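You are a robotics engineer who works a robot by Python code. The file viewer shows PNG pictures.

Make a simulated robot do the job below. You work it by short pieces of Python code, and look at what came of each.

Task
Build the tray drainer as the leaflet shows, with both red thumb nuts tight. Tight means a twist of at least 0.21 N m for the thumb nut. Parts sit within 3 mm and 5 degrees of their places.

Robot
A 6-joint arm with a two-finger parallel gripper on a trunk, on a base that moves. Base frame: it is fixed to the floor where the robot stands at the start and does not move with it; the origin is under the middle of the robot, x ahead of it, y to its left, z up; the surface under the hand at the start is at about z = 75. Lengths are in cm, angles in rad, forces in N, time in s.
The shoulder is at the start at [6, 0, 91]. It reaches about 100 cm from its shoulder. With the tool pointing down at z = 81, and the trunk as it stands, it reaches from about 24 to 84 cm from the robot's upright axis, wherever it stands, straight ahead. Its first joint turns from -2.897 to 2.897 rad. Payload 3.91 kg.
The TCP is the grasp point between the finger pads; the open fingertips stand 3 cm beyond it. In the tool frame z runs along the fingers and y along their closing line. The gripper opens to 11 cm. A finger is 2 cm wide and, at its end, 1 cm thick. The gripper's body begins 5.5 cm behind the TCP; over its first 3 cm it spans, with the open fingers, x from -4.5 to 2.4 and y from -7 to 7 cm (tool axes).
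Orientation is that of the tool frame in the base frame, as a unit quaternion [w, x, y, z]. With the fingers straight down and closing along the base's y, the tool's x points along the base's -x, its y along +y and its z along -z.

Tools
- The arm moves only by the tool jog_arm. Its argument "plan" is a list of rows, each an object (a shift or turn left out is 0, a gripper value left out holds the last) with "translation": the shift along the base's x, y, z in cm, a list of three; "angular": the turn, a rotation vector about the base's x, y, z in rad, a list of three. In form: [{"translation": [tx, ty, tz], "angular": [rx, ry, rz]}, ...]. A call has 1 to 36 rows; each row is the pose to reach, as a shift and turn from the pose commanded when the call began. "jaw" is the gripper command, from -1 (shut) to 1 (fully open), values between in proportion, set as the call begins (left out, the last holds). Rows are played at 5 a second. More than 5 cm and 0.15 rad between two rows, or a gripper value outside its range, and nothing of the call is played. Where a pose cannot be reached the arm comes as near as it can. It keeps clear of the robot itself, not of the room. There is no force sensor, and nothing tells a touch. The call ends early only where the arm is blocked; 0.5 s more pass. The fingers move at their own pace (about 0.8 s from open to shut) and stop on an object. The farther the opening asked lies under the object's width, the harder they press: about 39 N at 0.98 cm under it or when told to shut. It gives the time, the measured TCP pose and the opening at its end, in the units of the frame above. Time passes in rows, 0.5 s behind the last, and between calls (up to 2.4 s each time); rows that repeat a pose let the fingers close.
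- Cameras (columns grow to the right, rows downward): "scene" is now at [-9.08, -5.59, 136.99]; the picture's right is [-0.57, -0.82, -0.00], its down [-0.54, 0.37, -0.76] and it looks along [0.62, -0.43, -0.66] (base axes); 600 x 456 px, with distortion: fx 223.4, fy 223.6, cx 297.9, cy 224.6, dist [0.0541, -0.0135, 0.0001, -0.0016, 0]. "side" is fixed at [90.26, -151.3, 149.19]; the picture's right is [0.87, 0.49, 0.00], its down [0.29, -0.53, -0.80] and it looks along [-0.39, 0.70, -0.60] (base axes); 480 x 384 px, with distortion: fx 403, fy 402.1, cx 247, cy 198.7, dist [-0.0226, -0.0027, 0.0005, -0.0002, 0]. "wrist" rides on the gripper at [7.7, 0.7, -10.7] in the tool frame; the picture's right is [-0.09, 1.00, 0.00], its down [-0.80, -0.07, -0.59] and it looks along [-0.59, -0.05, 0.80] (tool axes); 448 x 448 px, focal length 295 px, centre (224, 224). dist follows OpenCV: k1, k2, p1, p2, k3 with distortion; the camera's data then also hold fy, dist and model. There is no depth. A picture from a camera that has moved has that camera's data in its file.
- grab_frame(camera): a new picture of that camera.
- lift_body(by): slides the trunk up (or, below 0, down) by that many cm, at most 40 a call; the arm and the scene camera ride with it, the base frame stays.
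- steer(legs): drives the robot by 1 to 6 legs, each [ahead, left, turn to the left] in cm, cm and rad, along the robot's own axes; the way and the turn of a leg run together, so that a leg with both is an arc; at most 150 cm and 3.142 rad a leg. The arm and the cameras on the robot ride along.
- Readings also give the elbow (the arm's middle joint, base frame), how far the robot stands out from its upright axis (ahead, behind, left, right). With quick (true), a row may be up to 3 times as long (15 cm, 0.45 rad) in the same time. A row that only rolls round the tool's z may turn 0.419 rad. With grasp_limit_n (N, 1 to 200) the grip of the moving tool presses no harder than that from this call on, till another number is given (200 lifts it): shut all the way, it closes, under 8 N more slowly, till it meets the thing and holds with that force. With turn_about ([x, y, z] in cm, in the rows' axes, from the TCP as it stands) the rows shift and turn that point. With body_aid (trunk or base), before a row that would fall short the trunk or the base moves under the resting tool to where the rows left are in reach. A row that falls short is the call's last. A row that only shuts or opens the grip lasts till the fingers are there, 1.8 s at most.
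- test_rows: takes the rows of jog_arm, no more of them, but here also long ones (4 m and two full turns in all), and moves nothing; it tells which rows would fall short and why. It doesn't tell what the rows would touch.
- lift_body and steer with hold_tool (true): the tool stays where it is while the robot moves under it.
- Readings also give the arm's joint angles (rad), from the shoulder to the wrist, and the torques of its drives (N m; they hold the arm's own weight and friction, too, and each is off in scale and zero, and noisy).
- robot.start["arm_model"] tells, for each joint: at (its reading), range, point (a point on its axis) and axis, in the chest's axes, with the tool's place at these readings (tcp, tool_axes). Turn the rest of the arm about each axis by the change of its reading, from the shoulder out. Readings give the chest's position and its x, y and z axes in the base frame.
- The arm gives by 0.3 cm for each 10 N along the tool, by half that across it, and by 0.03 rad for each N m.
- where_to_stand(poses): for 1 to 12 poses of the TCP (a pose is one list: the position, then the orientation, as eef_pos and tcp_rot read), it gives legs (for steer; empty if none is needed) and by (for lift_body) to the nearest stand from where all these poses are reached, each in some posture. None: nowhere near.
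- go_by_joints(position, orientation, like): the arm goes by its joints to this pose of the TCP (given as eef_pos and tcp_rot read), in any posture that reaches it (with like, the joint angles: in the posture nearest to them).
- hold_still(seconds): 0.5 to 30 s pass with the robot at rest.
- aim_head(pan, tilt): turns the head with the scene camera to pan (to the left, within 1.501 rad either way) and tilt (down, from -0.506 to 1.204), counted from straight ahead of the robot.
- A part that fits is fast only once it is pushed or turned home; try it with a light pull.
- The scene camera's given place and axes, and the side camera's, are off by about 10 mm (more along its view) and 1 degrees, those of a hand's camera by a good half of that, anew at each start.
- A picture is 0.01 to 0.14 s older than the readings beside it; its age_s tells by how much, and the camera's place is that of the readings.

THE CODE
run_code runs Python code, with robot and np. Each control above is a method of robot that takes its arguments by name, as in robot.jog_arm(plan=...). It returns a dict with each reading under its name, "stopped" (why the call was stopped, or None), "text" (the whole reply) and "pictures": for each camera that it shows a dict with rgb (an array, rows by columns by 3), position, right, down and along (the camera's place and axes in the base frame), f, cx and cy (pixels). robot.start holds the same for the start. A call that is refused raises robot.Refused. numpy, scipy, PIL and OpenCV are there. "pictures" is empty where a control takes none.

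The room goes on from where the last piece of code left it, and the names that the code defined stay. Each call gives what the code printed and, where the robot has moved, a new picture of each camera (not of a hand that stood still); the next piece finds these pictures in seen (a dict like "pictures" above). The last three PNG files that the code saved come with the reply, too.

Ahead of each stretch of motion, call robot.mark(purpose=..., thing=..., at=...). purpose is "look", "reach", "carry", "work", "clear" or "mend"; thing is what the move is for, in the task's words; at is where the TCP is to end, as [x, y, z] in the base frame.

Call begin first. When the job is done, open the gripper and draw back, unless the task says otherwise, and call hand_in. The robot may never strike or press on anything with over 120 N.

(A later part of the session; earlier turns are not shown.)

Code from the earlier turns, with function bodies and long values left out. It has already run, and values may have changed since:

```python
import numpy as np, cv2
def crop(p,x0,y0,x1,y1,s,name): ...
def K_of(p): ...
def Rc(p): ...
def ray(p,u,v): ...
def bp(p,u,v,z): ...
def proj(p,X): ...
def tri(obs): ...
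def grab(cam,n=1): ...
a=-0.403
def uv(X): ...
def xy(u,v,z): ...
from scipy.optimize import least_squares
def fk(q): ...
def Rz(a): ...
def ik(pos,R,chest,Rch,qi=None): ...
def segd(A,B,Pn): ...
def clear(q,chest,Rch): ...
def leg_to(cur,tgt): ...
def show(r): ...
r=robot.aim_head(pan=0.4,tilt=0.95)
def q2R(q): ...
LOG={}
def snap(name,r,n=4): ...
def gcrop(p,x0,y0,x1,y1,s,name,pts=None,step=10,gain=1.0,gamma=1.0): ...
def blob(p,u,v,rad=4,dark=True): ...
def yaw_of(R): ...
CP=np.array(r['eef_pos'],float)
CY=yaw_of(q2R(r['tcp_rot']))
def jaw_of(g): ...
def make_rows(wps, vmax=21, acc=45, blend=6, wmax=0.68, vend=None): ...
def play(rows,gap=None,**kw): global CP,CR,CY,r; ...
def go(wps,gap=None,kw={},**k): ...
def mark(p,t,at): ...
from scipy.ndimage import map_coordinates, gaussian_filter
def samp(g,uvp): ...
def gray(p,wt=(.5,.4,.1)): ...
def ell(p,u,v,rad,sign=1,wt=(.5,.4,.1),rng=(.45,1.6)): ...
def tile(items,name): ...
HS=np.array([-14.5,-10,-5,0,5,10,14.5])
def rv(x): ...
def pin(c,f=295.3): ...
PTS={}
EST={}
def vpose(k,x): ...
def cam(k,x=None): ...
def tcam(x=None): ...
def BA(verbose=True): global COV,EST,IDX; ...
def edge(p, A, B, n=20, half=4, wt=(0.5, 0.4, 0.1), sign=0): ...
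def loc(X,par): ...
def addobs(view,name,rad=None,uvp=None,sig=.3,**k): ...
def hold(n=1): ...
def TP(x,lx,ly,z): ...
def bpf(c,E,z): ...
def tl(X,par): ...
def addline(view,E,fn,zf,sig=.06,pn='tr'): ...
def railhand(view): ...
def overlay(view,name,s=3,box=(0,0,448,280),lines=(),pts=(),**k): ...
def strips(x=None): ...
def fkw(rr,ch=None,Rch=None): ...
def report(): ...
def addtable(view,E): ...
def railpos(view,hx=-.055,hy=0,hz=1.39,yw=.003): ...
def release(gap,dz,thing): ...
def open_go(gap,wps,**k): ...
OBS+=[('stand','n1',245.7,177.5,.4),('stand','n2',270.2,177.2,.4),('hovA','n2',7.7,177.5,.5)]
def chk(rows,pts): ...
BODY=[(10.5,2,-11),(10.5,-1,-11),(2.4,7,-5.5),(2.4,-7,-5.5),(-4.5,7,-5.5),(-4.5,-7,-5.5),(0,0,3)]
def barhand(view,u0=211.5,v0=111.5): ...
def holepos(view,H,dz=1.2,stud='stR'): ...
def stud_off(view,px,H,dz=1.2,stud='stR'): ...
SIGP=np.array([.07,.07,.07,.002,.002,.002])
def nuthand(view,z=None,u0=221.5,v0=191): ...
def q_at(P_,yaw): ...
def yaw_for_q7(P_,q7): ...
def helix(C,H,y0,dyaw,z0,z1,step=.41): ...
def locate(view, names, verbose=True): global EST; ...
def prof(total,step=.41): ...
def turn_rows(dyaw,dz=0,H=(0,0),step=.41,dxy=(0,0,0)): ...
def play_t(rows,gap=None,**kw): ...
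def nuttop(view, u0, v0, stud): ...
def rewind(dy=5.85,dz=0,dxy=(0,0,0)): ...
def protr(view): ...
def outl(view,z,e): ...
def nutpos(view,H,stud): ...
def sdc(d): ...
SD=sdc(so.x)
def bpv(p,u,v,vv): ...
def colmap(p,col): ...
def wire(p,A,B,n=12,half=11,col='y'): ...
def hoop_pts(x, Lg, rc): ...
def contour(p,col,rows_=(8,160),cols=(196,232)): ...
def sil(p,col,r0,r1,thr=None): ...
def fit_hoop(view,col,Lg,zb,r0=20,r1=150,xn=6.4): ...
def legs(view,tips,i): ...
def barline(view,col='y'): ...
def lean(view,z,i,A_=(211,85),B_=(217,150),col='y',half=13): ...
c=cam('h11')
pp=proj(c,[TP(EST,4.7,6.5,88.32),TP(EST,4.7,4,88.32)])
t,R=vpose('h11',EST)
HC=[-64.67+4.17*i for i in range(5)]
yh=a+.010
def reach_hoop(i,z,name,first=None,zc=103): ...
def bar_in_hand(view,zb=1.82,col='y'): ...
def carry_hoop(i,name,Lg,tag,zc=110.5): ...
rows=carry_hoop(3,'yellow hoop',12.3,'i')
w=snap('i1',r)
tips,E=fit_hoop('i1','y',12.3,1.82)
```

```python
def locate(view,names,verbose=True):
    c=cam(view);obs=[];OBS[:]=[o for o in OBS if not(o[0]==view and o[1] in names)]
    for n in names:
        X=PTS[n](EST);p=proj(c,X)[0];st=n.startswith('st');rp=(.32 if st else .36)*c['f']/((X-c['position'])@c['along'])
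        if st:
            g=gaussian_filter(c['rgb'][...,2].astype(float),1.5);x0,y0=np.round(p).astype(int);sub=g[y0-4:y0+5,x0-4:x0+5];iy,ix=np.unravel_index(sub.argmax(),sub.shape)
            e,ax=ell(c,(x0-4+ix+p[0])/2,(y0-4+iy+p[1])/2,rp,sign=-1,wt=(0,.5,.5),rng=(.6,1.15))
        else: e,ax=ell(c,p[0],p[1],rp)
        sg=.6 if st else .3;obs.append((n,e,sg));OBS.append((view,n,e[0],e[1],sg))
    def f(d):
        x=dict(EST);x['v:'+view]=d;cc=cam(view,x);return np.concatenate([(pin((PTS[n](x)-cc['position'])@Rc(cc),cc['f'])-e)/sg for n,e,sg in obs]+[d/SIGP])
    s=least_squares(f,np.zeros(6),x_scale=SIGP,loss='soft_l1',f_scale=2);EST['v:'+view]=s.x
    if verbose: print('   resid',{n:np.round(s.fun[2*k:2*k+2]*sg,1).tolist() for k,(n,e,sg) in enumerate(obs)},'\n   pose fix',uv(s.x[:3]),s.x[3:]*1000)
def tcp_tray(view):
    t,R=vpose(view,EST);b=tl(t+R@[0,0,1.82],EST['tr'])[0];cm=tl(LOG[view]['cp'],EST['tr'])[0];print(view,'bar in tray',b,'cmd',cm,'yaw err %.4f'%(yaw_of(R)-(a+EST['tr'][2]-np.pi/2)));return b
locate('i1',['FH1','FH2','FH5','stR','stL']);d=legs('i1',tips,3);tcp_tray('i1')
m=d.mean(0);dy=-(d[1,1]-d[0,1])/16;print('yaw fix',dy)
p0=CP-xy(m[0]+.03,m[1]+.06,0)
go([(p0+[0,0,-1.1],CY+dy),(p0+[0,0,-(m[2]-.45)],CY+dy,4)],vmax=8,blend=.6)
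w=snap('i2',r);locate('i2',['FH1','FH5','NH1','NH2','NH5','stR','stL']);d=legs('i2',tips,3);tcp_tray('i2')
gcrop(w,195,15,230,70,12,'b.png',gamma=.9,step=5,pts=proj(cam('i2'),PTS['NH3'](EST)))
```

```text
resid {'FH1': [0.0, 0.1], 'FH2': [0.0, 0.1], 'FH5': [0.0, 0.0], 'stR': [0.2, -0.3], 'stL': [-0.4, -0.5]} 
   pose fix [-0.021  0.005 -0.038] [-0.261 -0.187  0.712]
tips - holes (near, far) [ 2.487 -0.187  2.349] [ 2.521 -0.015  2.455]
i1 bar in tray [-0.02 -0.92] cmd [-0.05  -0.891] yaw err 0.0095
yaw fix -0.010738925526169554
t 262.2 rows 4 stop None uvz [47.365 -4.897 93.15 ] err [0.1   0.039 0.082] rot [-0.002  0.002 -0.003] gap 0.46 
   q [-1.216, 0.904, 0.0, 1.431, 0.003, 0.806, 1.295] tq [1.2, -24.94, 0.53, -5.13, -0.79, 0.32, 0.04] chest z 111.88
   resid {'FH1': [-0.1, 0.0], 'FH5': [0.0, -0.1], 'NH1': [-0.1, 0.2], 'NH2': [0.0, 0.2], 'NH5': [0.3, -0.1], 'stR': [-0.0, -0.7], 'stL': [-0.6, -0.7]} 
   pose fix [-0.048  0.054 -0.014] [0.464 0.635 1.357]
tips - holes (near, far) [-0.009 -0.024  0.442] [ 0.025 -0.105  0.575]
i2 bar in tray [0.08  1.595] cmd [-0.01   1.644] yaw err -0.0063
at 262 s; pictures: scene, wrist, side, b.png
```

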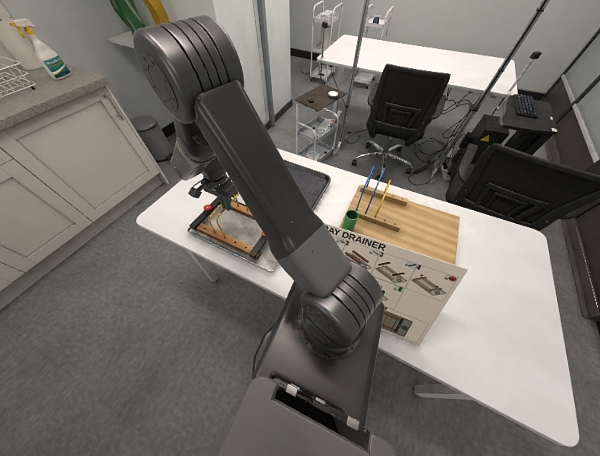

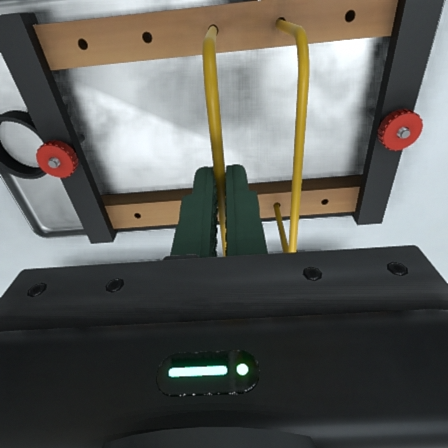

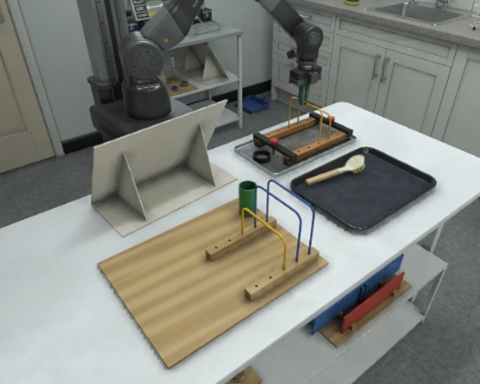

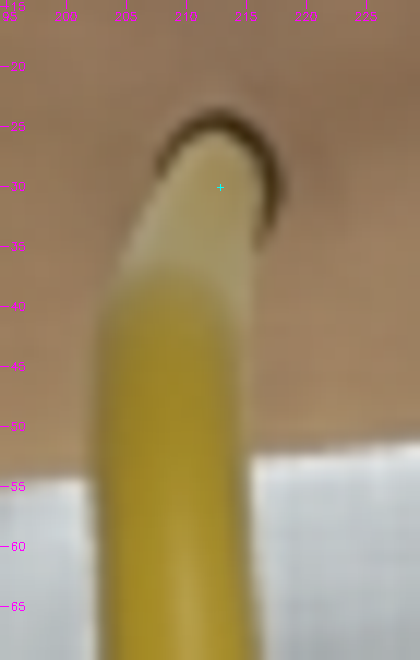

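```python
mark('work','yellow hoop',np.r_[CP[:2],90.2])
go([(CP+xy(0,.02,-1.35),CY+.003)],vmax=3)
w=snap('i3',r);locate('i3',['FH1','FH5','NH1','NH2','NH5','stR','stL']);d=legs('i3',tips,3);b=tcp_tray('i3');bar_in_hand('i2');bar_in_hand('i3')
```

```text
t 263.1 rows 3 stop None uvz [47.259 -4.877 91.85 ] err [-0.006  0.039  0.132] rot [-0.002  0.002 -0.006] gap 0.46 
   q [-1.216, 0.929, 0.0, 1.431, 0.002, 0.78, 1.297] tq [0.66, -25.3, 0.61, -4.74, -0.76, 0.33, 0.11] chest z 111.88
   resid {'FH1': [-0.1, -0.0], 'FH5': [-0.0, -0.0], 'NH1': [0.0, 0.3], 'NH2': [0.0, 0.1], 'NH5': [0.3, -0.1], 'stR': [0.0, -0.6], 'stL': [-0.5, -0.9]} 
   pose fix [ 0.015  0.068 -0.045] [ 0.582 -0.157  1.71 ]
tips - holes (near, far) [-0.043  0.013 -0.893] [-0.009 -0.062 -0.749]
i3 bar in tray [0.114 1.637] cmd [0.01  1.644] yaw err -0.0060
i2 bar: slope 0.0008, y at grasp 0.018, px width 11.10
i3 bar: slope 0.0014, y at grasp 0.017, px width 11.20
at 263 s; pictures: scene, wrist, side
```

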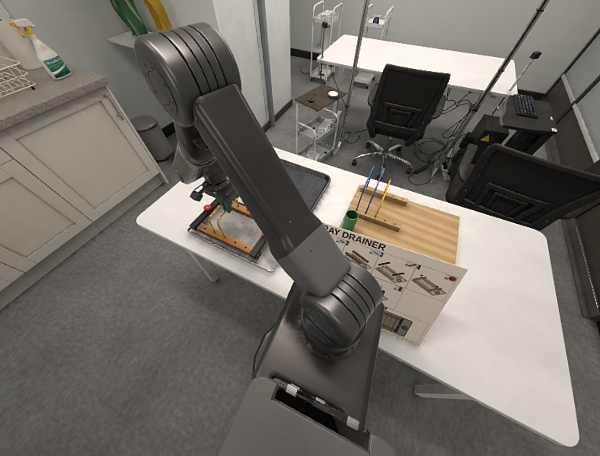

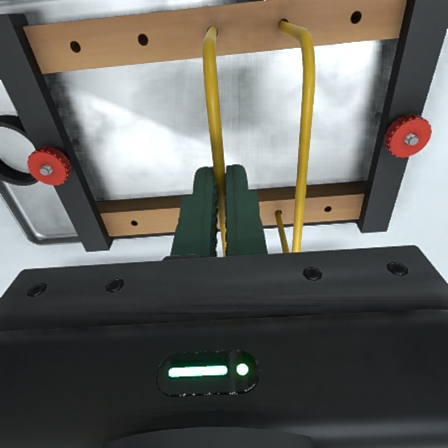

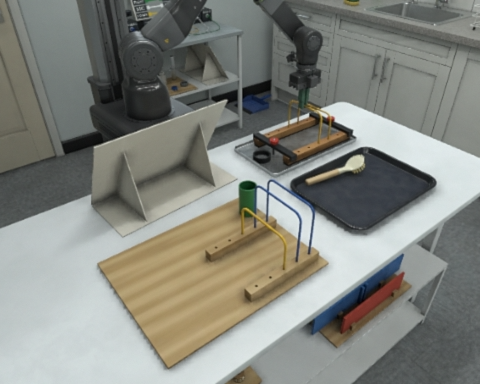

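```python
p0=CP+xy(0,-.18-b[0],0)
go([(np.r_[p0[:2],90.45],CY+.003),(np.r_[p0[:2],89.93],CY+.003,2)],vmax=3,blend=.15)
w=snap('i4',r);locate('i4',['FH1','FH5','NH1','NH2','NH5','stR','stL']);d=legs('i4',tips,3);b=tcp_tray('i4')
gcrop(w,195,15,230,70,12,'b.png',gamma=.9,step=5,pts=proj(cam('i4'),PTS['NH3'](EST)))
```

```text
t 264.2 rows 4 stop None uvz [47.44  -4.919 90.23 ] err [0.175 0.291 0.3  ] rot [ 0.001  0.004 -0.007] gap 0.46 
   q [-1.213, 0.958, 0.0, 1.435, 0.007, 0.749, 1.288] tq [0.78, -22.92, 0.47, -3.93, -0.39, 0.36, 0.03] chest z 111.89
   resid {'FH1': [-0.2, -0.1], 'FH5': [-0.1, -0.2], 'NH1': [0.0, 0.2], 'NH2': [-0.1, 0.1], 'NH5': [0.1, -0.1], 'stR': [0.2, -0.8], 'stL': [0.4, 0.6]} 
   pose fix [-0.049 -0.078 -0.017] [0.766 1.247 0.119]
tips - holes (near, far) [ 0.022 -0.16  -2.461] [ 0.056 -0.23  -2.377]
i4 bar in tray [-0.072  1.527] cmd [-0.284  1.644] yaw err -0.0056
at 264 s; pictures: scene, wrist, side, b.png
```

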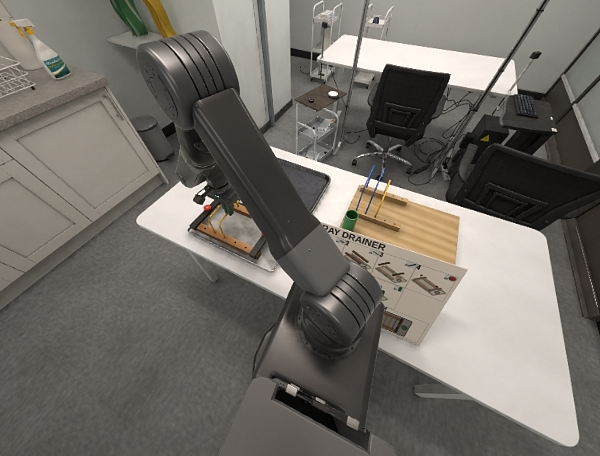

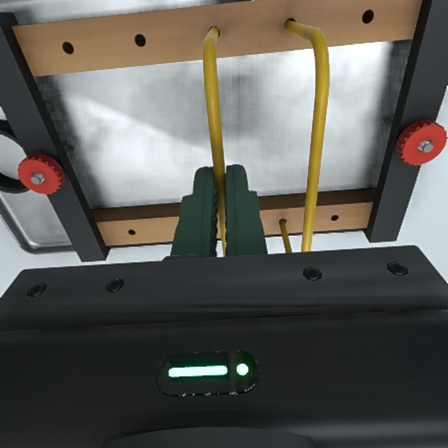

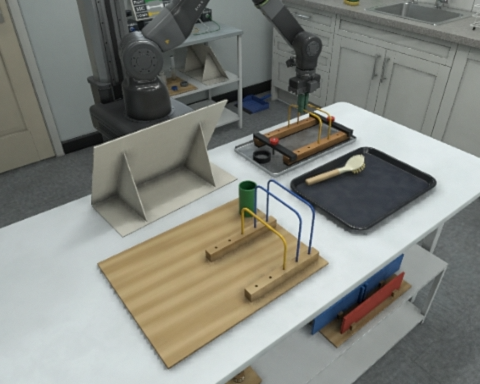

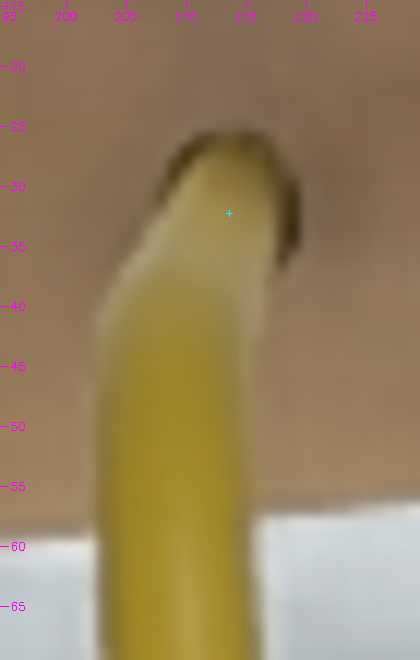

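```python
mark('clear','yellow hoop',CP+[0,0,10])
play(np.array([np.r_[CP+xy(0,-.1,.1),CY]]))
w=snap('i5',r);locate('i5',['FH1','FH5','NH1','NH2','NH5','stR','stL'],False);d=legs('i5',tips,3);b=tcp_tray('i5')
def lean(view,z,i,col='y',ys=(5.5,3.2)):
    c=cam(view);cm=colmap(LOG[view],col);ends=[]
    for y in ys:
        pp=proj(c,[TP(EST,HS[i]+dx,y,z) for dx in np.linspace(-.9,.9,61)]);v_=gaussian_filter(samp(cm,pp),4);ends.append(pp[v_.argmax()])
    L,R_=wire(LOG[view],ends[0],ends[1],6,col=col,half=11);M=(bpf(c,L,z)+bpf(c,R_,z))/2;T=tl(M,EST['tr']);print(view,'hoop',i,'top bar offset',(T[:,0]-HS[i]).round(2))
if b[0]<-.15:
    play(hold(1),gap=2.2);w=snap('i6',r);locate('i6',['FH1','FH5','NH1','NH2','NH5','stR','stL'],False);lean('i6',88.32,3);lean('i6',88.32,4)
```

```text
t 264.6 rows 1 stop None uvz [47.226 -5.184 90.33 ] err [-0.038  0.126  0.3  ] rot [ 0.     0.002 -0.007] gap 0.46 
   q [-1.215, 0.956, 0.0, 1.44, 0.005, 0.744, 1.292] tq [0.22, -23.82, 0.63, -3.67, -0.48, 0.45, 0.12] chest z 111.88
tips - holes (near, far) [-0.034 -0.227 -2.451] [ 0.    -0.294 -2.325]
i5 bar in tray [-0.152  1.615] cmd [-0.384  1.644] yaw err -0.0054
t 265.4 rows 1 stop None uvz [47.115 -5.177 90.14 ] err [-0.15   0.133  0.11 ] rot [0.002 0.002 0.003] gap 2.2 
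   q [-1.215, 0.956, 0.0, 1.442, 0.005, 0.744, 1.283] tq [1.04, -24.74, 0.64, -4.83, -0.72, 0.44, 0.11] chest z 111.88
i6 hoop 3 top bar offset [-0.71 -0.7  -0.7  -0.7  -0.7  -0.7 ]
i6 hoop 4 top bar offset [-0.37 -0.37 -0.38 -0.38 -0.37 -0.38]
at 265 s; pictures: scene, wrist, side
```

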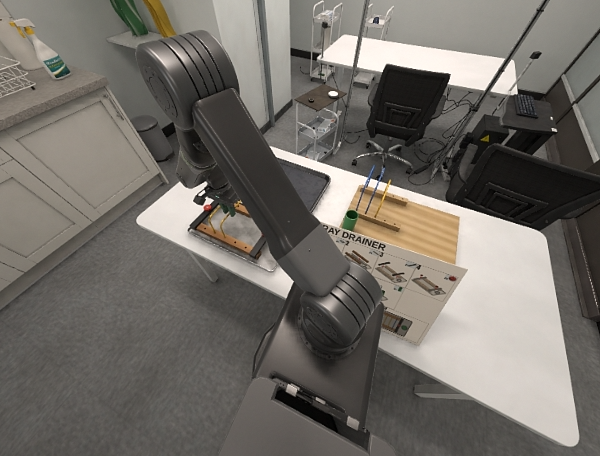

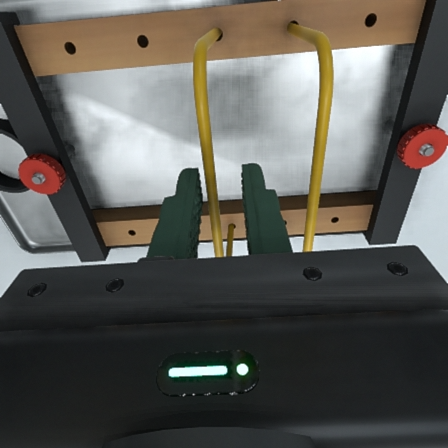

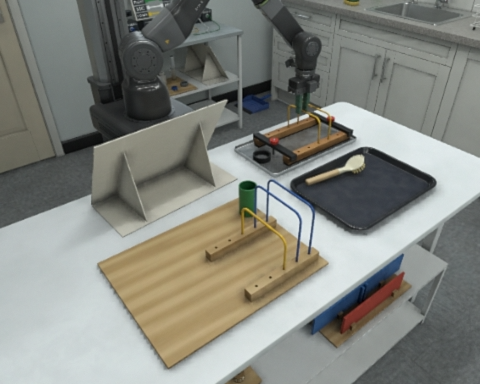

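```python
for k in ('i1','i2','i3','i4','i5','i6'):
    print(LOG[k]['r']['time_s'],end=' ');lean(k,88.32,4,ys=(4.5,0))
w=snap('i7',r,8);locate('i7',['FH1','FH5','NH1','NH2','NH5','stR','stL'],False);lean('i7',88.32,3);lean('i7',88.32,4,ys=(4.5,0))
c=cam('i7')
tile([(w,200,18,232,50,14,dict(gamma=.8,step=5,pts=proj(c,PTS['NH3'](EST)))),(w,216,212,244,244,14,dict(gamma=.8,step=5,pts=proj(c,PTS['FH3'](EST)))),(w,280,12,312,44,14,dict(gamma=.8,step=5,pts=proj(c,PTS['NH4'](EST))))],'b.png')
s=grab('side',8);gcrop(s,270,90,345,160,13,'a.png',pts=proj(SD,[TP(EST,HS[i],y,88.3) for i in (3,4) for y in (-5,0,5)]))
```

```text
260.9 i1 hoop 4 top bar offset [-0.37 -0.37 -0.37 -0.38 -0.37 -0.37]
262.2 i2 hoop 4 top bar offset [-0.34 -0.33 -0.34 -0.33 -0.33 -0.33]
263.1 i3 hoop 4 top bar offset [-0.34 -0.34 -0.34 -0.34 -0.34 -0.26]
264.2 i4 hoop 4 top bar offset [-0.33 -0.33 -0.33 -0.33 -0.27 -0.34]
264.6 i5 hoop 4 top bar offset [-0.35 -0.35 -0.35 -0.34 -0.28 -0.35]
265.4 i6 hoop 4 top bar offset [-0.38 -0.38 -0.37 -0.37 -0.36 -0.37]
i7 hoop 3 top bar offset [-0.71 -0.7  -0.7  -0.7  -0.7  -0.7 ]
i7 hoop 4 top bar offset [-0.38 -0.38 -0.37 -0.37 -0.36 -0.37]
at 265 s; pictures: b.png, a.png
```

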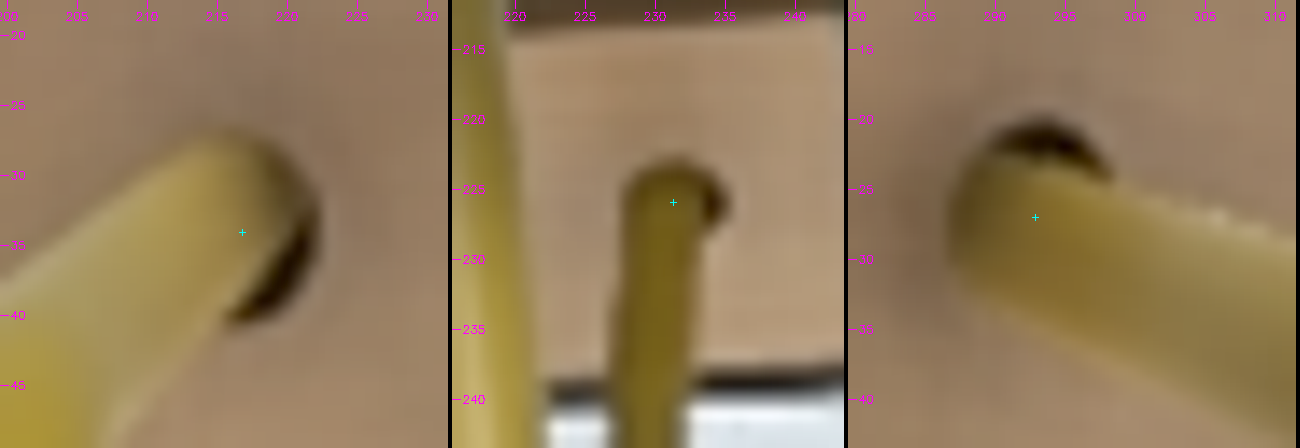

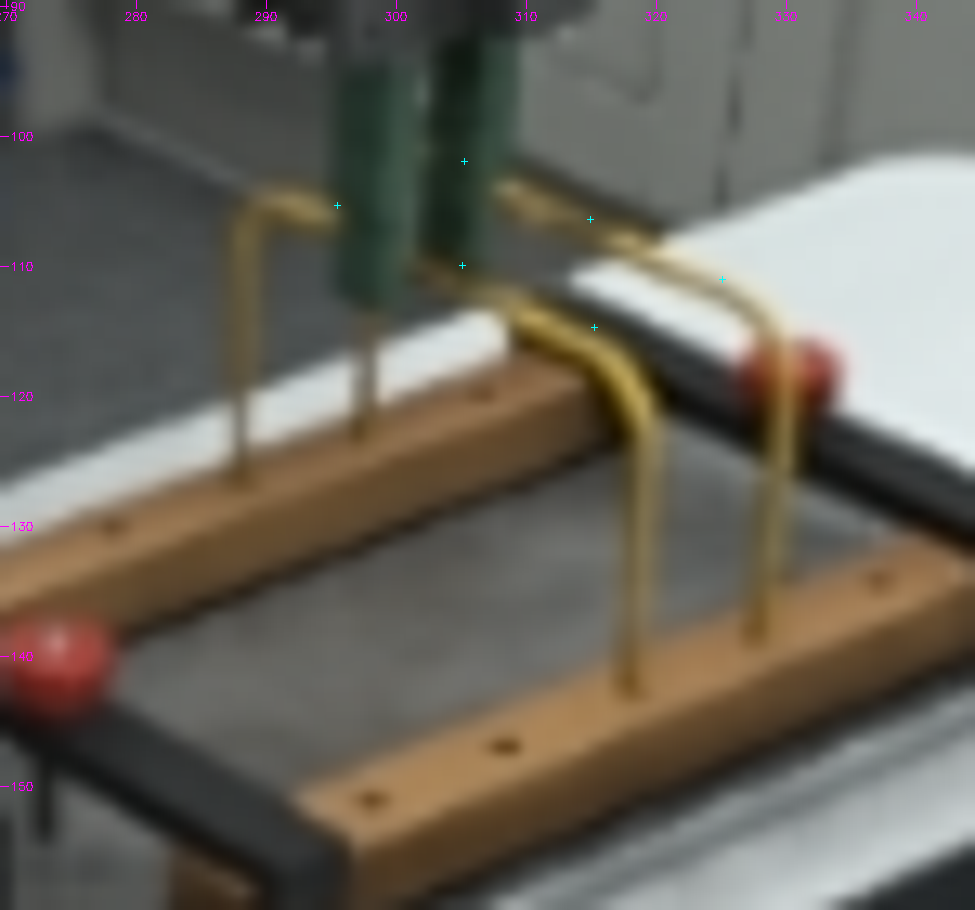

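```python
def nudge(i,target,name,z,col='y',tag='n',names=('FH1','FH5','NH1','NH2','NH5','stR','stL')):
    # push the top bar to the offset `target` with one open finger
    sgn=np.sign(target);g=r['finger_gap']/2-.3;now=tl(CP,EST['tr'])[0][0]-HS[i];goal=target+sgn*g-(.07 if sgn>0 else .02);D=goal-now
    steps=[D-sgn*x for x in (.75,.4,.17,0) if abs(D)>x+.15]
    mark('mend',name,CP+xy(0,D,0));play(np.array([np.r_[CP+xy(0,x,0),CY] for x in steps]))
    snap(tag,r);locate(tag,list(names),False);tcp_tray(tag);lean(tag,z,i,col)
nudge(3,.2,'yellow hoop',88.2,tag='i8',names=('FH5','NH1','NH2','NH5','stR','stL'))
gcrop(LOG['i8'],150,0,340,270,4,'b.png',gamma=.9)
```

```text
t 266.5 rows 4 stop None uvz [47.196 -3.914 90.27 ] err [-0.068  0.082  0.24 ] rot [0.001 0.004 0.003] gap 2.2 
   q [-1.222, 0.972, 0.0, 1.403, 0.003, 0.768, 1.29] tq [0.74, -24.62, 0.61, -5.04, -0.68, 0.45, 0.1] chest z 111.88
i8 bar in tray [1.021 1.671] cmd [0.93  1.644] yaw err 0.0039
i8 hoop 3 top bar offset [0.25 0.25 0.25 0.25 0.25 0.25]
at 267 s; pictures: scene, wrist, side, b.png
```

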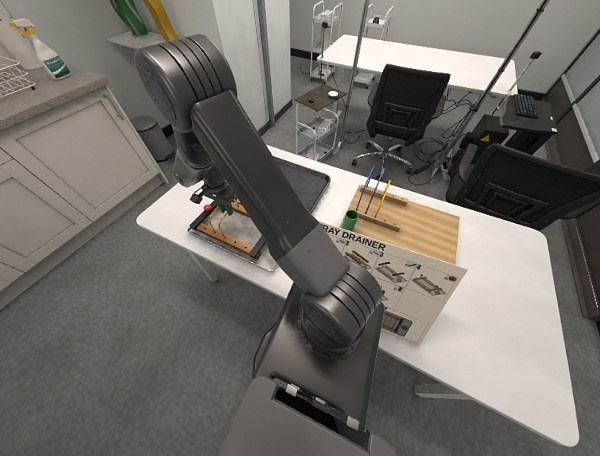

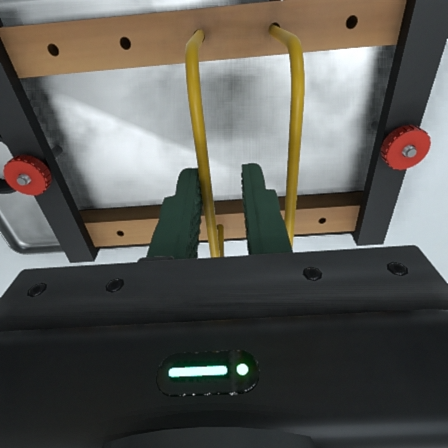

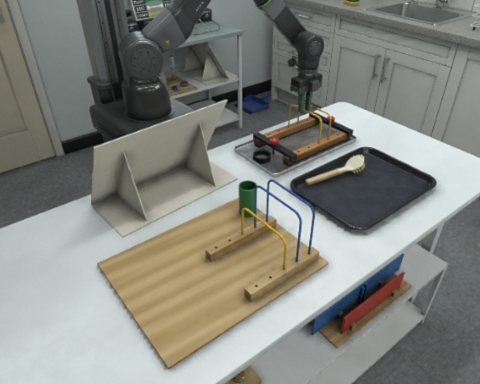

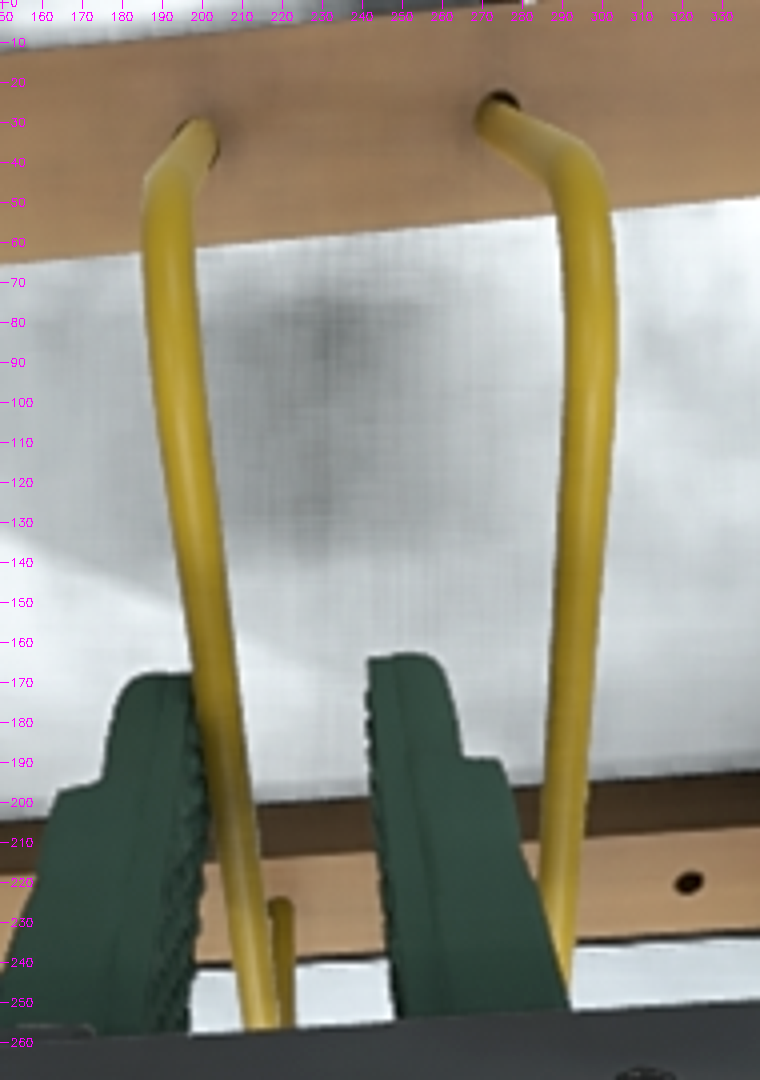

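```python
mark('clear','yellow hoop',CP+[0,0,10])
rows=reach_hoop(2,89.9,'yellow hoop',first=[(CP+xy(0,-.5,.4),CY,4)]);print([np.round(uv(w_[:3]),1) for w_ in rows[-8:]])
play(rows,gap=2.2)
w=snap('gy3',r);k=bar_in_hand('gy3')
```

```text
25 15.8
[array([ 81.2, -49.1, 103. ]), array([ 83.3, -52.6, 102.9]), array([ 84.8, -55.2, 101.6]), array([ 85.4, -56.3,  98.7]), array([ 85.4, -56.3,  94.8]), array([ 85.4, -56.3,  92.1]), array([ 85.4, -56.3,  90.5]), array([ 85.4, -56.3,  89.9])]
t 272.5 rows 25 stop None uvz [ 85.356 -56.219  90.05 ] err [-0.044  0.111  0.15 ] rot [ 0.002  0.002 -0.006] gap 2.2 
   q [-0.005, 1.038, 0.0, 1.241, 0.002, 0.864, 0.075] tq [0.83, -27.1, 0.54, -5.33, -0.79, 0.36, 0.11] chest z 111.82
gy3 bar: slope 0.0012, y at grasp -0.024, px width 11.76
at 273 s; pictures: scene, wrist, side
```

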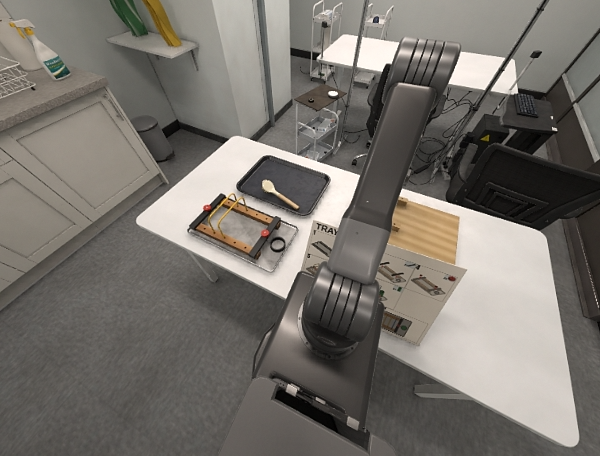

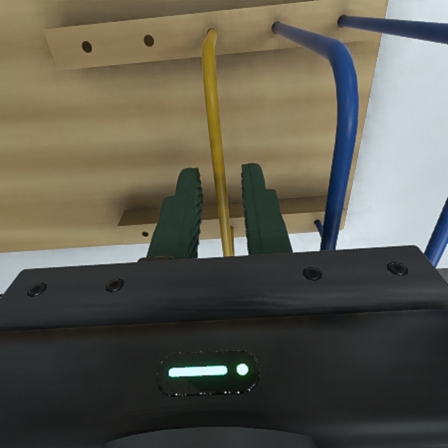

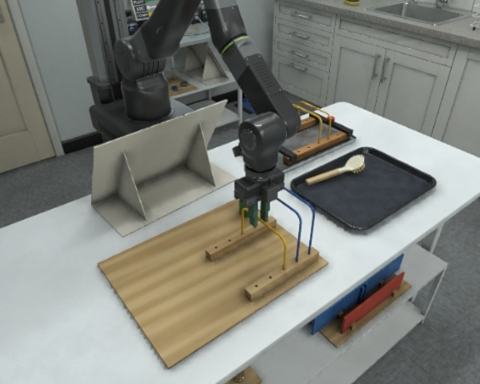

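```python
L,R_=wire(LOG['gy3'],(346,110),(333,220),6,half=16,col='b');c=cam('gy3')
for z in (92.9,93.1,93.3): print(z,np.array([uv(x)[1] for x in (bpf(c,L,z)+bpf(c,R_,z))/2]),'yellow at',uv(LOG['gy3']['tcp'])[1]+k[1])
rows=carry_hoop(2,'yellow hoop',12.25,'j');rows[:,3]=np.where(np.arange(len(rows))>8,rows[:,3]-.004,rows[:,3])
play(rows);w=snap('j1',r);overlay('j1','a.png',pts=[PTS[s+'H%d'%i](EST) for i in range(7) for s in 'NF'],gamma=.8)
tips,E=fit_hoop('j1','y',12.3,1.82)
locate('j1',['FH1','FH5','stR','stL']);d=legs('j1',tips,2);tcp_tray('j1');lean('j1',88.2,3,ys=(4.5,0));lean('j1',88.2,4,ys=(4.5,0))
```

```text
92.9 [-52.136 -52.066 -52.05  -52.046 -52.038 -52.027] yellow at -56.24336299412977
93.1 [-52.213 -52.145 -52.13  -52.126 -52.118 -52.107] yellow at -56.24336299412977
93.3 [-52.291 -52.224 -52.209 -52.205 -52.198 -52.187] yellow at -56.24336299412977
t 273.3 rows 1 stop None uvz [ 85.366 -56.269  90.08 ] err [-0.034  0.061  0.18 ] rot [0.001 0.004 0.003] gap 0.43 
   q [-0.003, 1.038, 0.0, 1.241, 0.0, 0.866, 0.066] tq [0.85, -26.77, 0.53, -5.54, -0.75, 0.38, 0.09] chest z 111.82
26 15.5
t 279.4 rows 26 stop None uvz [49.858 -9.878 95.19 ] err [0.06  0.099 0.22 ] rot [0.    0.002 0.   ] gap 0.43 
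   q [-1.138, 0.819, 0.0, 1.539, 0.003, 0.785, 1.206] tq [1.26, -23.13, 0.56, -4.88, -0.63, 0.33, 0.04] chest z 111.79
j1 n 113 rms 0.14 [ 6.4284  0.0153  1.8308  0.0071 -0.0065  0.0011  2.2907  0.2815] 
 tips [ 6.348 -0.066 14.172 -9.651 -0.082 14.068]
Traceback (most recent call last):
  File "code95", line 7, in <module>
    locate('j1',['FH1','FH5','stR','stL']);d=legs('j1',tips,2);tcp_tray('j1');lean('j1',88.2,3,ys=(4.5,0));lean('j1',88.2,4,ys=(4.5,0))
    ~~~~~~^^^^^^^^^^^^^^^^^^^^^^^^^^^^^^^^
  File "code88", line 7, in locate
    g=gaussian_filter(c['rgb'][...,2].astype(float),1.5);x0,y0=np.round(p).astype(int);sub=g[y0-4:y0+5,x0-4:x0+5];iy,ix=np.unravel_index(sub.argmax(),sub.shape)
                                                                                                                                         ~~~~~~~~~~^^
ValueError: attempt to get argmax of an empty sequence
at 279 s; pictures: scene, wrist, side, a.png
```

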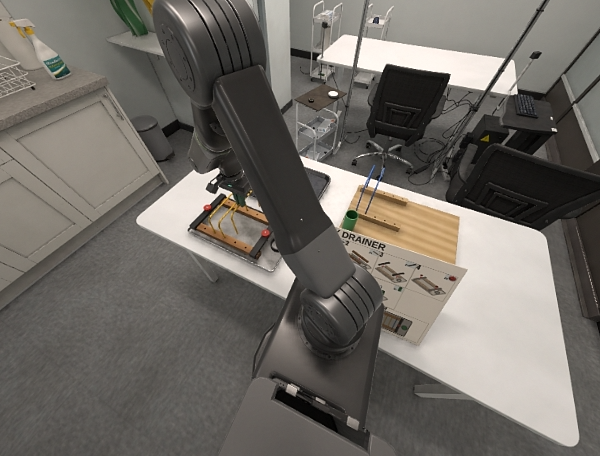

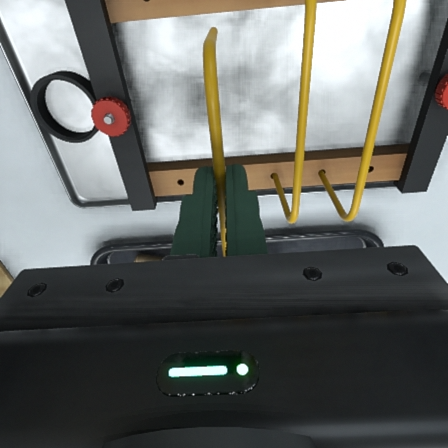

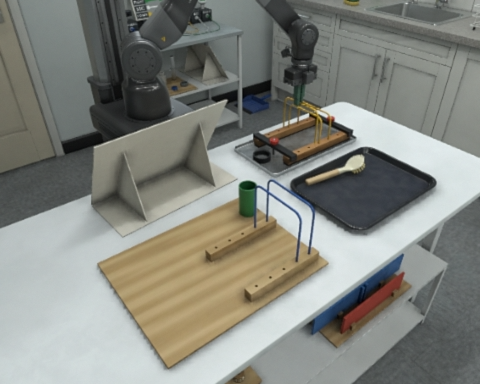

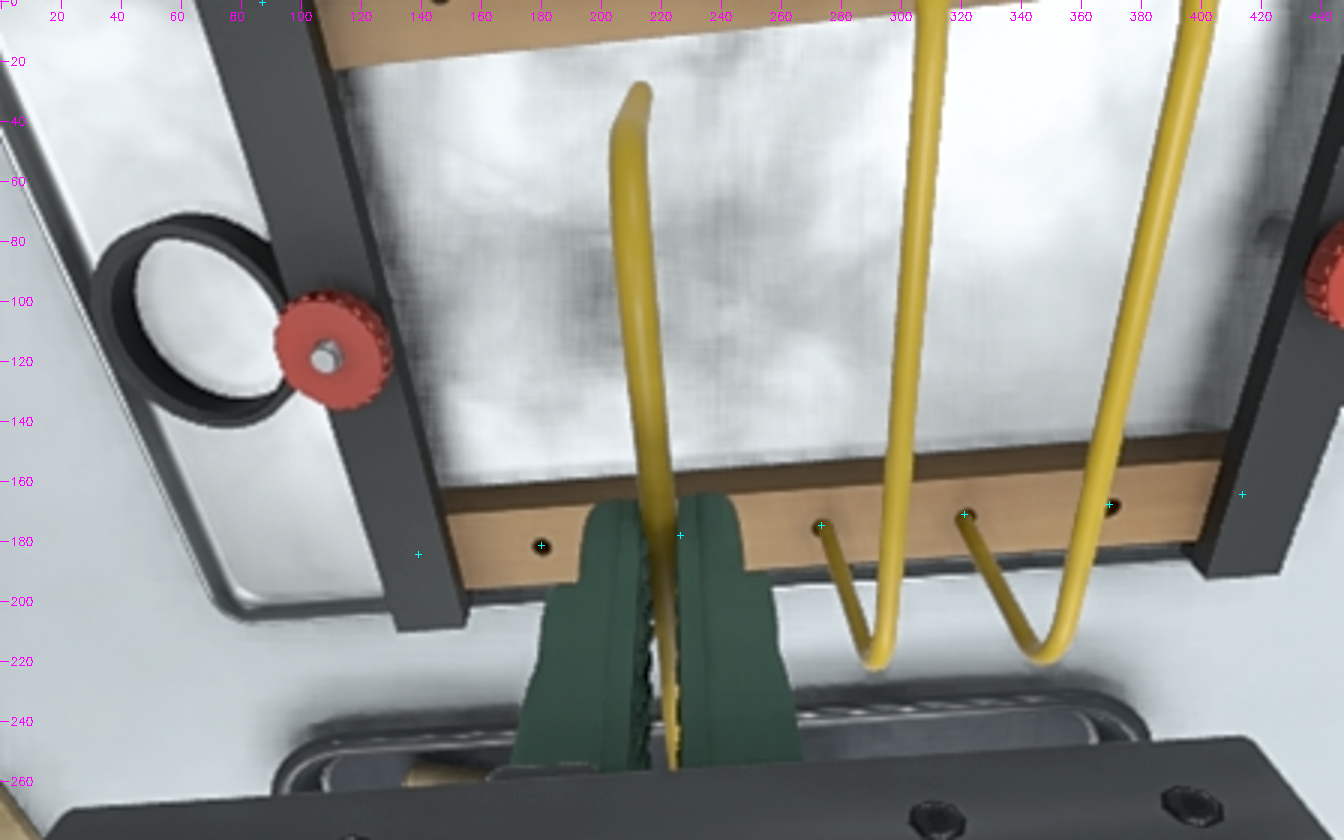

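```python
def rail_edges(view,xs):
    c=cam(view);g=gaussian_filter(c['rgb'][...,2].astype(float),.5);out=[];zt=EST['rz'][0]
    for y0,sgn in ((EST['tg'][0]-1.5,1),(-EST['tg'][0]+1.5,2)):
        for x in xs:
            ys=np.linspace(y0+.35,y0-.35,71);pp=proj(c,[TP(EST,x,y,zt) for y in ys]);m=pp[35]
            if not(3<m[0]<444 and 4<m[1]<245) or (168<m[0]<272 and m[1]>155): continue
            gg=g if sgn==1 else gaussian_filter(c['rgb'][...,0].astype(float),.5)
            gr=np.gradient(gaussian_filter(samp(gg,pp),4));k=gr.argmax()
            if 8<k<62: out.append((pp[k],y0))
    return out
def locate(view,names,verbose=True,xs=()):
    c=cam(view);obs=[];OBS[:]=[o for o in OBS if not(o[0]==view and o[1] in names)]
    for n in names:
        X=PTS[n](EST);p=proj(c,X)[0];st=n.startswith('st');rp=(.32 if st else .36)*c['f']/((X-c['position'])@c['along'])
        if not(7<p[0]<440 and 7<p[1]<245): continue
        if st:
            g=gaussian_filter(c['rgb'][...,2].astype(float),1.5);x0,y0=np.round(p).astype(int);sub=g[y0-4:y0+5,x0-4:x0+5];iy,ix=np.unravel_index(sub.argmax(),sub.shape)
            e,ax=ell(c,(x0-4+ix+p[0])/2,(y0-4+iy+p[1])/2,rp,sign=-1,wt=(0,.5,.5),rng=(.6,1.15));e=e-[0,.6]
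        else: e,ax=ell(c,p[0],p[1],rp)
        sg=.6 if st else .3;obs.append((n,e,sg))
    ed=rail_edges(view,xs);Ep=np.array([e[0] for e in ed]).reshape(-1,2);Ey=np.array([e[1] for e in ed])
    def f(d):
        x=dict(EST);x['v:'+view]=d;cc=cam(view,x)
        le=(tl(bpf(cc,Ep,EST['rz'][0]),EST['tr'])[:,1]-Ey)/.06 if len(ed) else np.zeros(0)
        return np.concatenate([(pin((PTS[n](x)-cc['position'])@Rc(cc),cc['f'])-e)/sg for n,e,sg in obs]+[le,d/SIGP])
    s=least_squares(f,np.zeros(6),x_scale=SIGP,loss='cauchy',f_scale=2);EST['v:'+view]=s.x
    if verbose: print('   resid',{n:np.round(s.fun[2*k:2*k+2]*sg,1).tolist() for k,(n,e,sg) in enumerate(obs)},np.round(s.fun[2*len(obs):-6]*.06,2),'\n   pose fix',uv(s.x[:3]),s.x[3:]*1000)
XS=(-12,-8,-6.5,-2.5,2.5,7.5,12)
locate('j1',['FH1','stR'],xs=XS);d=legs('j1',tips,2);tcp_tray('j1');lean('j1',88.2,3,ys=(4.5,0));lean('j1',88.2,4,ys=(4.5,0))
m=d.mean(0);dy=-(d[1,1]-d[0,1])/16;print('yaw fix',dy)
p0=CP-xy(m[0]+.03,m[1]+.03,0)
assert abs(m[1])<.3 and abs(dy)<.02
go([(p0+[0,0,-1.1],CY+dy+.003),(p0+[0,0,-(m[2]-.45)],CY+dy+.003,4)],vmax=8,blend=.6)
w=snap('j2',r);locate('j2',['FH1','NH1','NH5','stR'],xs=XS);d=legs('j2',tips,2);tcp_tray('j2')
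gcrop(w,195,15,230,70,12,'b.png',gamma=.9,step=5,pts=proj(cam('j2'),PTS['NH2'](EST)))
```

```text
resid {'FH1': [-0.0, -0.1], 'stR': [0.1, 0.1]} [ 0.    0.01  0.02  0.01  0.01 -0.06 -0.02] 
   pose fix [-0.029 -0.008 -0.053] [-0.293  0.904  1.157]
tips - holes (near, far) [ 2.519 -0.054  2.469] [2.556 0.02  2.53 ]
j1 bar in tray [-4.961 -0.918] cmd [-5.05  -0.891] yaw err 0.0036
j1 hoop 3 top bar offset [0.19 0.19 0.18 0.19 0.19 0.19]
j1 hoop 4 top bar offset [-0.35 -0.35 -0.35 -0.35 -0.35 -0.35]
yaw fix -0.004647627874871026
t 280.6 rows 4 stop None uvz [47.22  -9.785 93.14 ] err [-0.01   0.205  0.22 ] rot [-0.001  0.004  0.002] gap 0.43 
   q [-1.187, 0.843, 0.0, 1.581, 0.005, 0.719, 1.255] tq [0.45, -22.22, 0.66, -4.88, -0.59, 0.3, 0.1] chest z 111.79
   resid {'FH1': [0.9, 0.9], 'NH1': [-0.1, 0.1], 'NH5': [-0.0, 0.2], 'stR': [-0.3, -0.4]} [-0.02  0.01  0.01  0.02 -0.08  0.02 -0.12 -0.02 -0.03 -0.04 -0.03] 
   pose fix [ 0.046 -0.045 -0.036] [-2.054  0.135  2.648]
tips - holes (near, far) [-0.046 -0.06   0.438] [-0.009  0.038  0.497]
j2 bar in tray [-4.912  1.646] cmd [-5.064  1.677] yaw err 0.0051
at 281 s; pictures: scene, wrist, side, b.png
```

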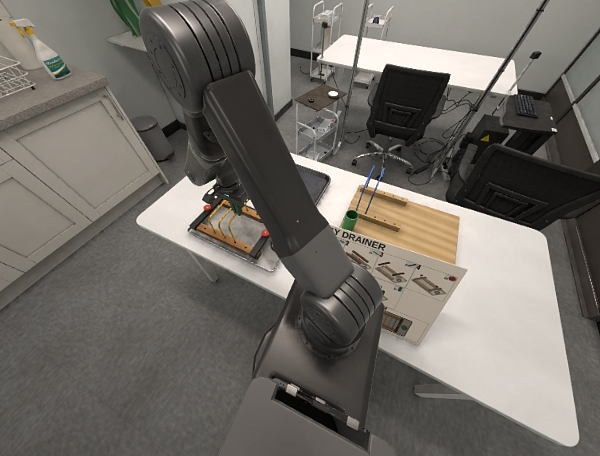

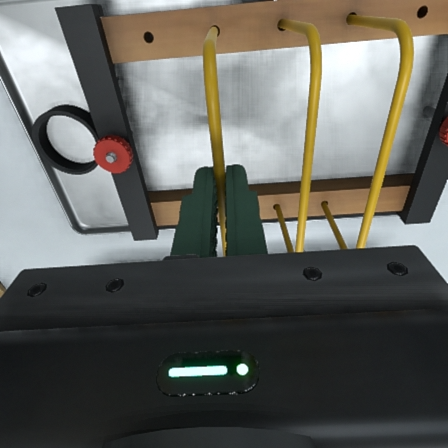

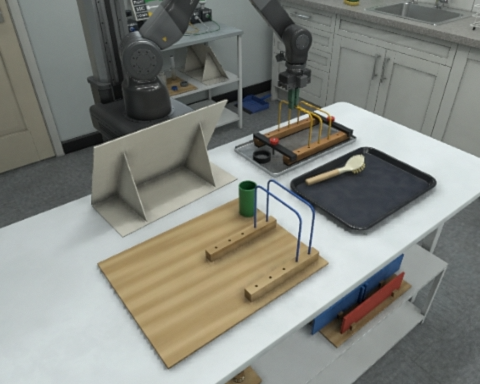

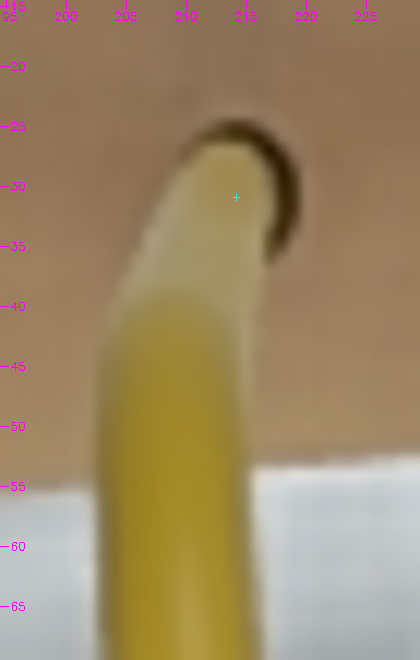

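```python
mark('work','yellow hoop',np.r_[CP[:2],90.2])
go([(CP+xy(.02,.02,-1.35),CY-.002)],vmax=3)
NM=['FH1','NH1','NH5','stR']
w=snap('j3',r);locate('j3',NM,xs=XS);d=legs('j3',tips,2);b=tcp_tray('j3');bar_in_hand('j2');bar_in_hand('j3')
zerr=r['eef_pos'][2]-CP[2]
if zerr<.35 and d[:,2].max()<-.6:
    sh=np.clip(.07-d[:,1].mean(),-.1,.15);print('shift',sh);p0=CP+xy(0,sh,0)
    go([(np.r_[p0[:2],90.5],CY),(np.r_[p0[:2],89.97],CY,2)],vmax=3,blend=.15)
    w=snap('j4',r);locate('j4',NM,xs=XS);d=legs('j4',tips,2);b=tcp_tray('j4')
```

```text
t 281.6 rows 3 stop None uvz [47.114 -9.765 91.74 ] err [-0.136  0.205  0.17 ] rot [-0.003 -0.004 -0.006] gap 0.43 
   q [-1.192, 0.869, 0.0, 1.588, -0.005, 0.681, 1.276] tq [1.29, -23.06, 0.66, -4.48, -0.59, 0.41, 0.03] chest z 111.79
   resid {'FH1': [-0.5, -0.8], 'NH1': [0.0, 0.5], 'NH5': [0.1, -0.1], 'stR': [0.1, 0.1]} [ 0.04  0.03  0.03  0.03 -0.24  0.01 -0.02 -0.01  0.01 -0.04] 
   pose fix [ 0.075 -0.098 -0.042] [0.051 0.842 2.216]
tips - holes (near, far) [-0.034  0.021 -1.009] [ 0.001 -0.051 -0.848]
j3 bar in tray [-4.94   1.712] cmd [-5.044  1.657] yaw err -0.0055
j2 bar: slope 0.0011, y at grasp 0.018, px width 11.10
j3 bar: slope 0.0007, y at grasp 0.020, px width 11.14
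shift 0.08535902545476008
t 282.7 rows 4 stop None uvz [47.467 -9.778 90.38 ] err [0.217 0.107 0.41 ] rot [-0.001 -0.004 -0.006] gap 0.43 
   q [-1.189, 0.902, 0.0, 1.581, 0.0, 0.654, 1.267] tq [1.13, -20.63, 0.59, -3.6, -0.34, 0.42, 0.05] chest z 111.8
   resid {'FH1': [0.9, -0.6], 'NH1': [-0.1, 0.1], 'stR': [-0.3, 0.3]} [ 0.01  0.01  0.    0.02 -0.04 -0.01 -0.01] 
   pose fix [-0.099  0.023 -0.118] [1.254 1.85  3.166]
tips - holes (near, far) [ 0.12   0.162 -2.434] [ 0.156  0.105 -2.302]
j4 bar in tray [-4.825  1.536] cmd [-4.958  1.657] yaw err -0.0045
at 283 s; pictures: scene, wrist, side
```

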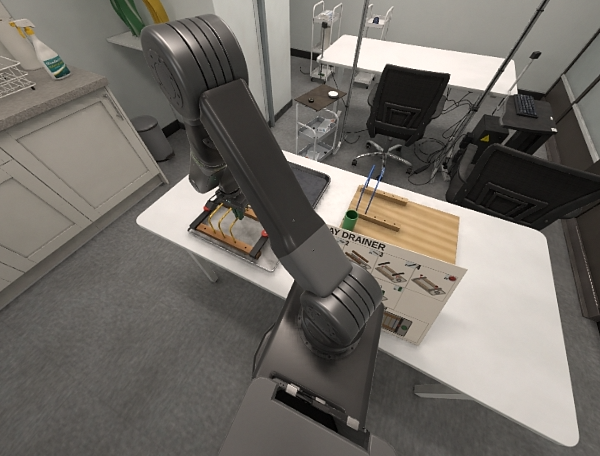

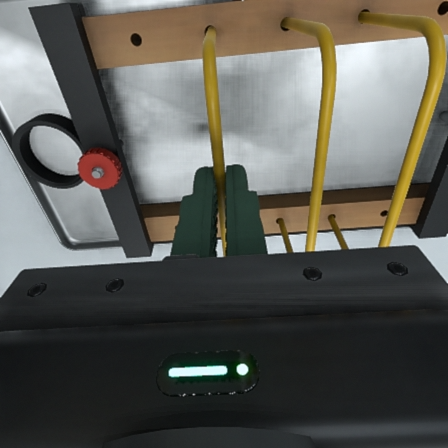

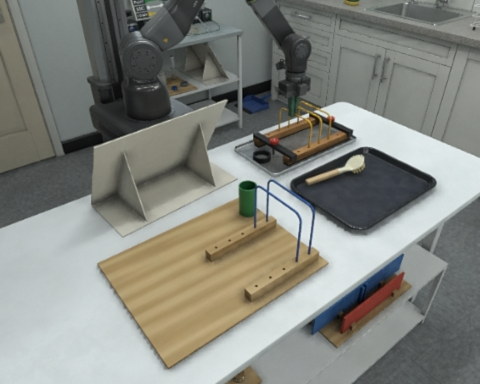

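```python
mark('clear','yellow hoop',CP+[0,0,10])
play(hold(1),gap=2.2);w=snap('j6',r);locate('j6',NM,False,xs=XS);tcp_tray('j6');lean('j6',88.2,2);lean('j6',88.2,3,ys=(4.5,0))
gcrop(w,150,0,340,270,4,'b.png',gamma=.9)
```

```text
t 283.5 rows 1 stop None uvz [47.341 -9.864 90.12 ] err [0.091 0.021 0.15 ] rot [ 0.     0.    -0.004] gap 2.16 
   q [-1.189, 0.906, 0.0, 1.583, 0.0, 0.653, 1.269] tq [0.95, -23.66, 0.53, -3.71, -0.63, 0.3, 0.06] chest z 111.78
j6 bar in tray [-4.909  1.54 ] cmd [-4.958  1.657] yaw err -0.0058
j6 hoop 2 top bar offset [0.19 0.18 0.19 0.18 0.18 0.17]
j6 hoop 3 top bar offset [0.16 0.15 0.15 0.15 0.21 0.13]
at 284 s; pictures: scene, wrist, side, b.png
```

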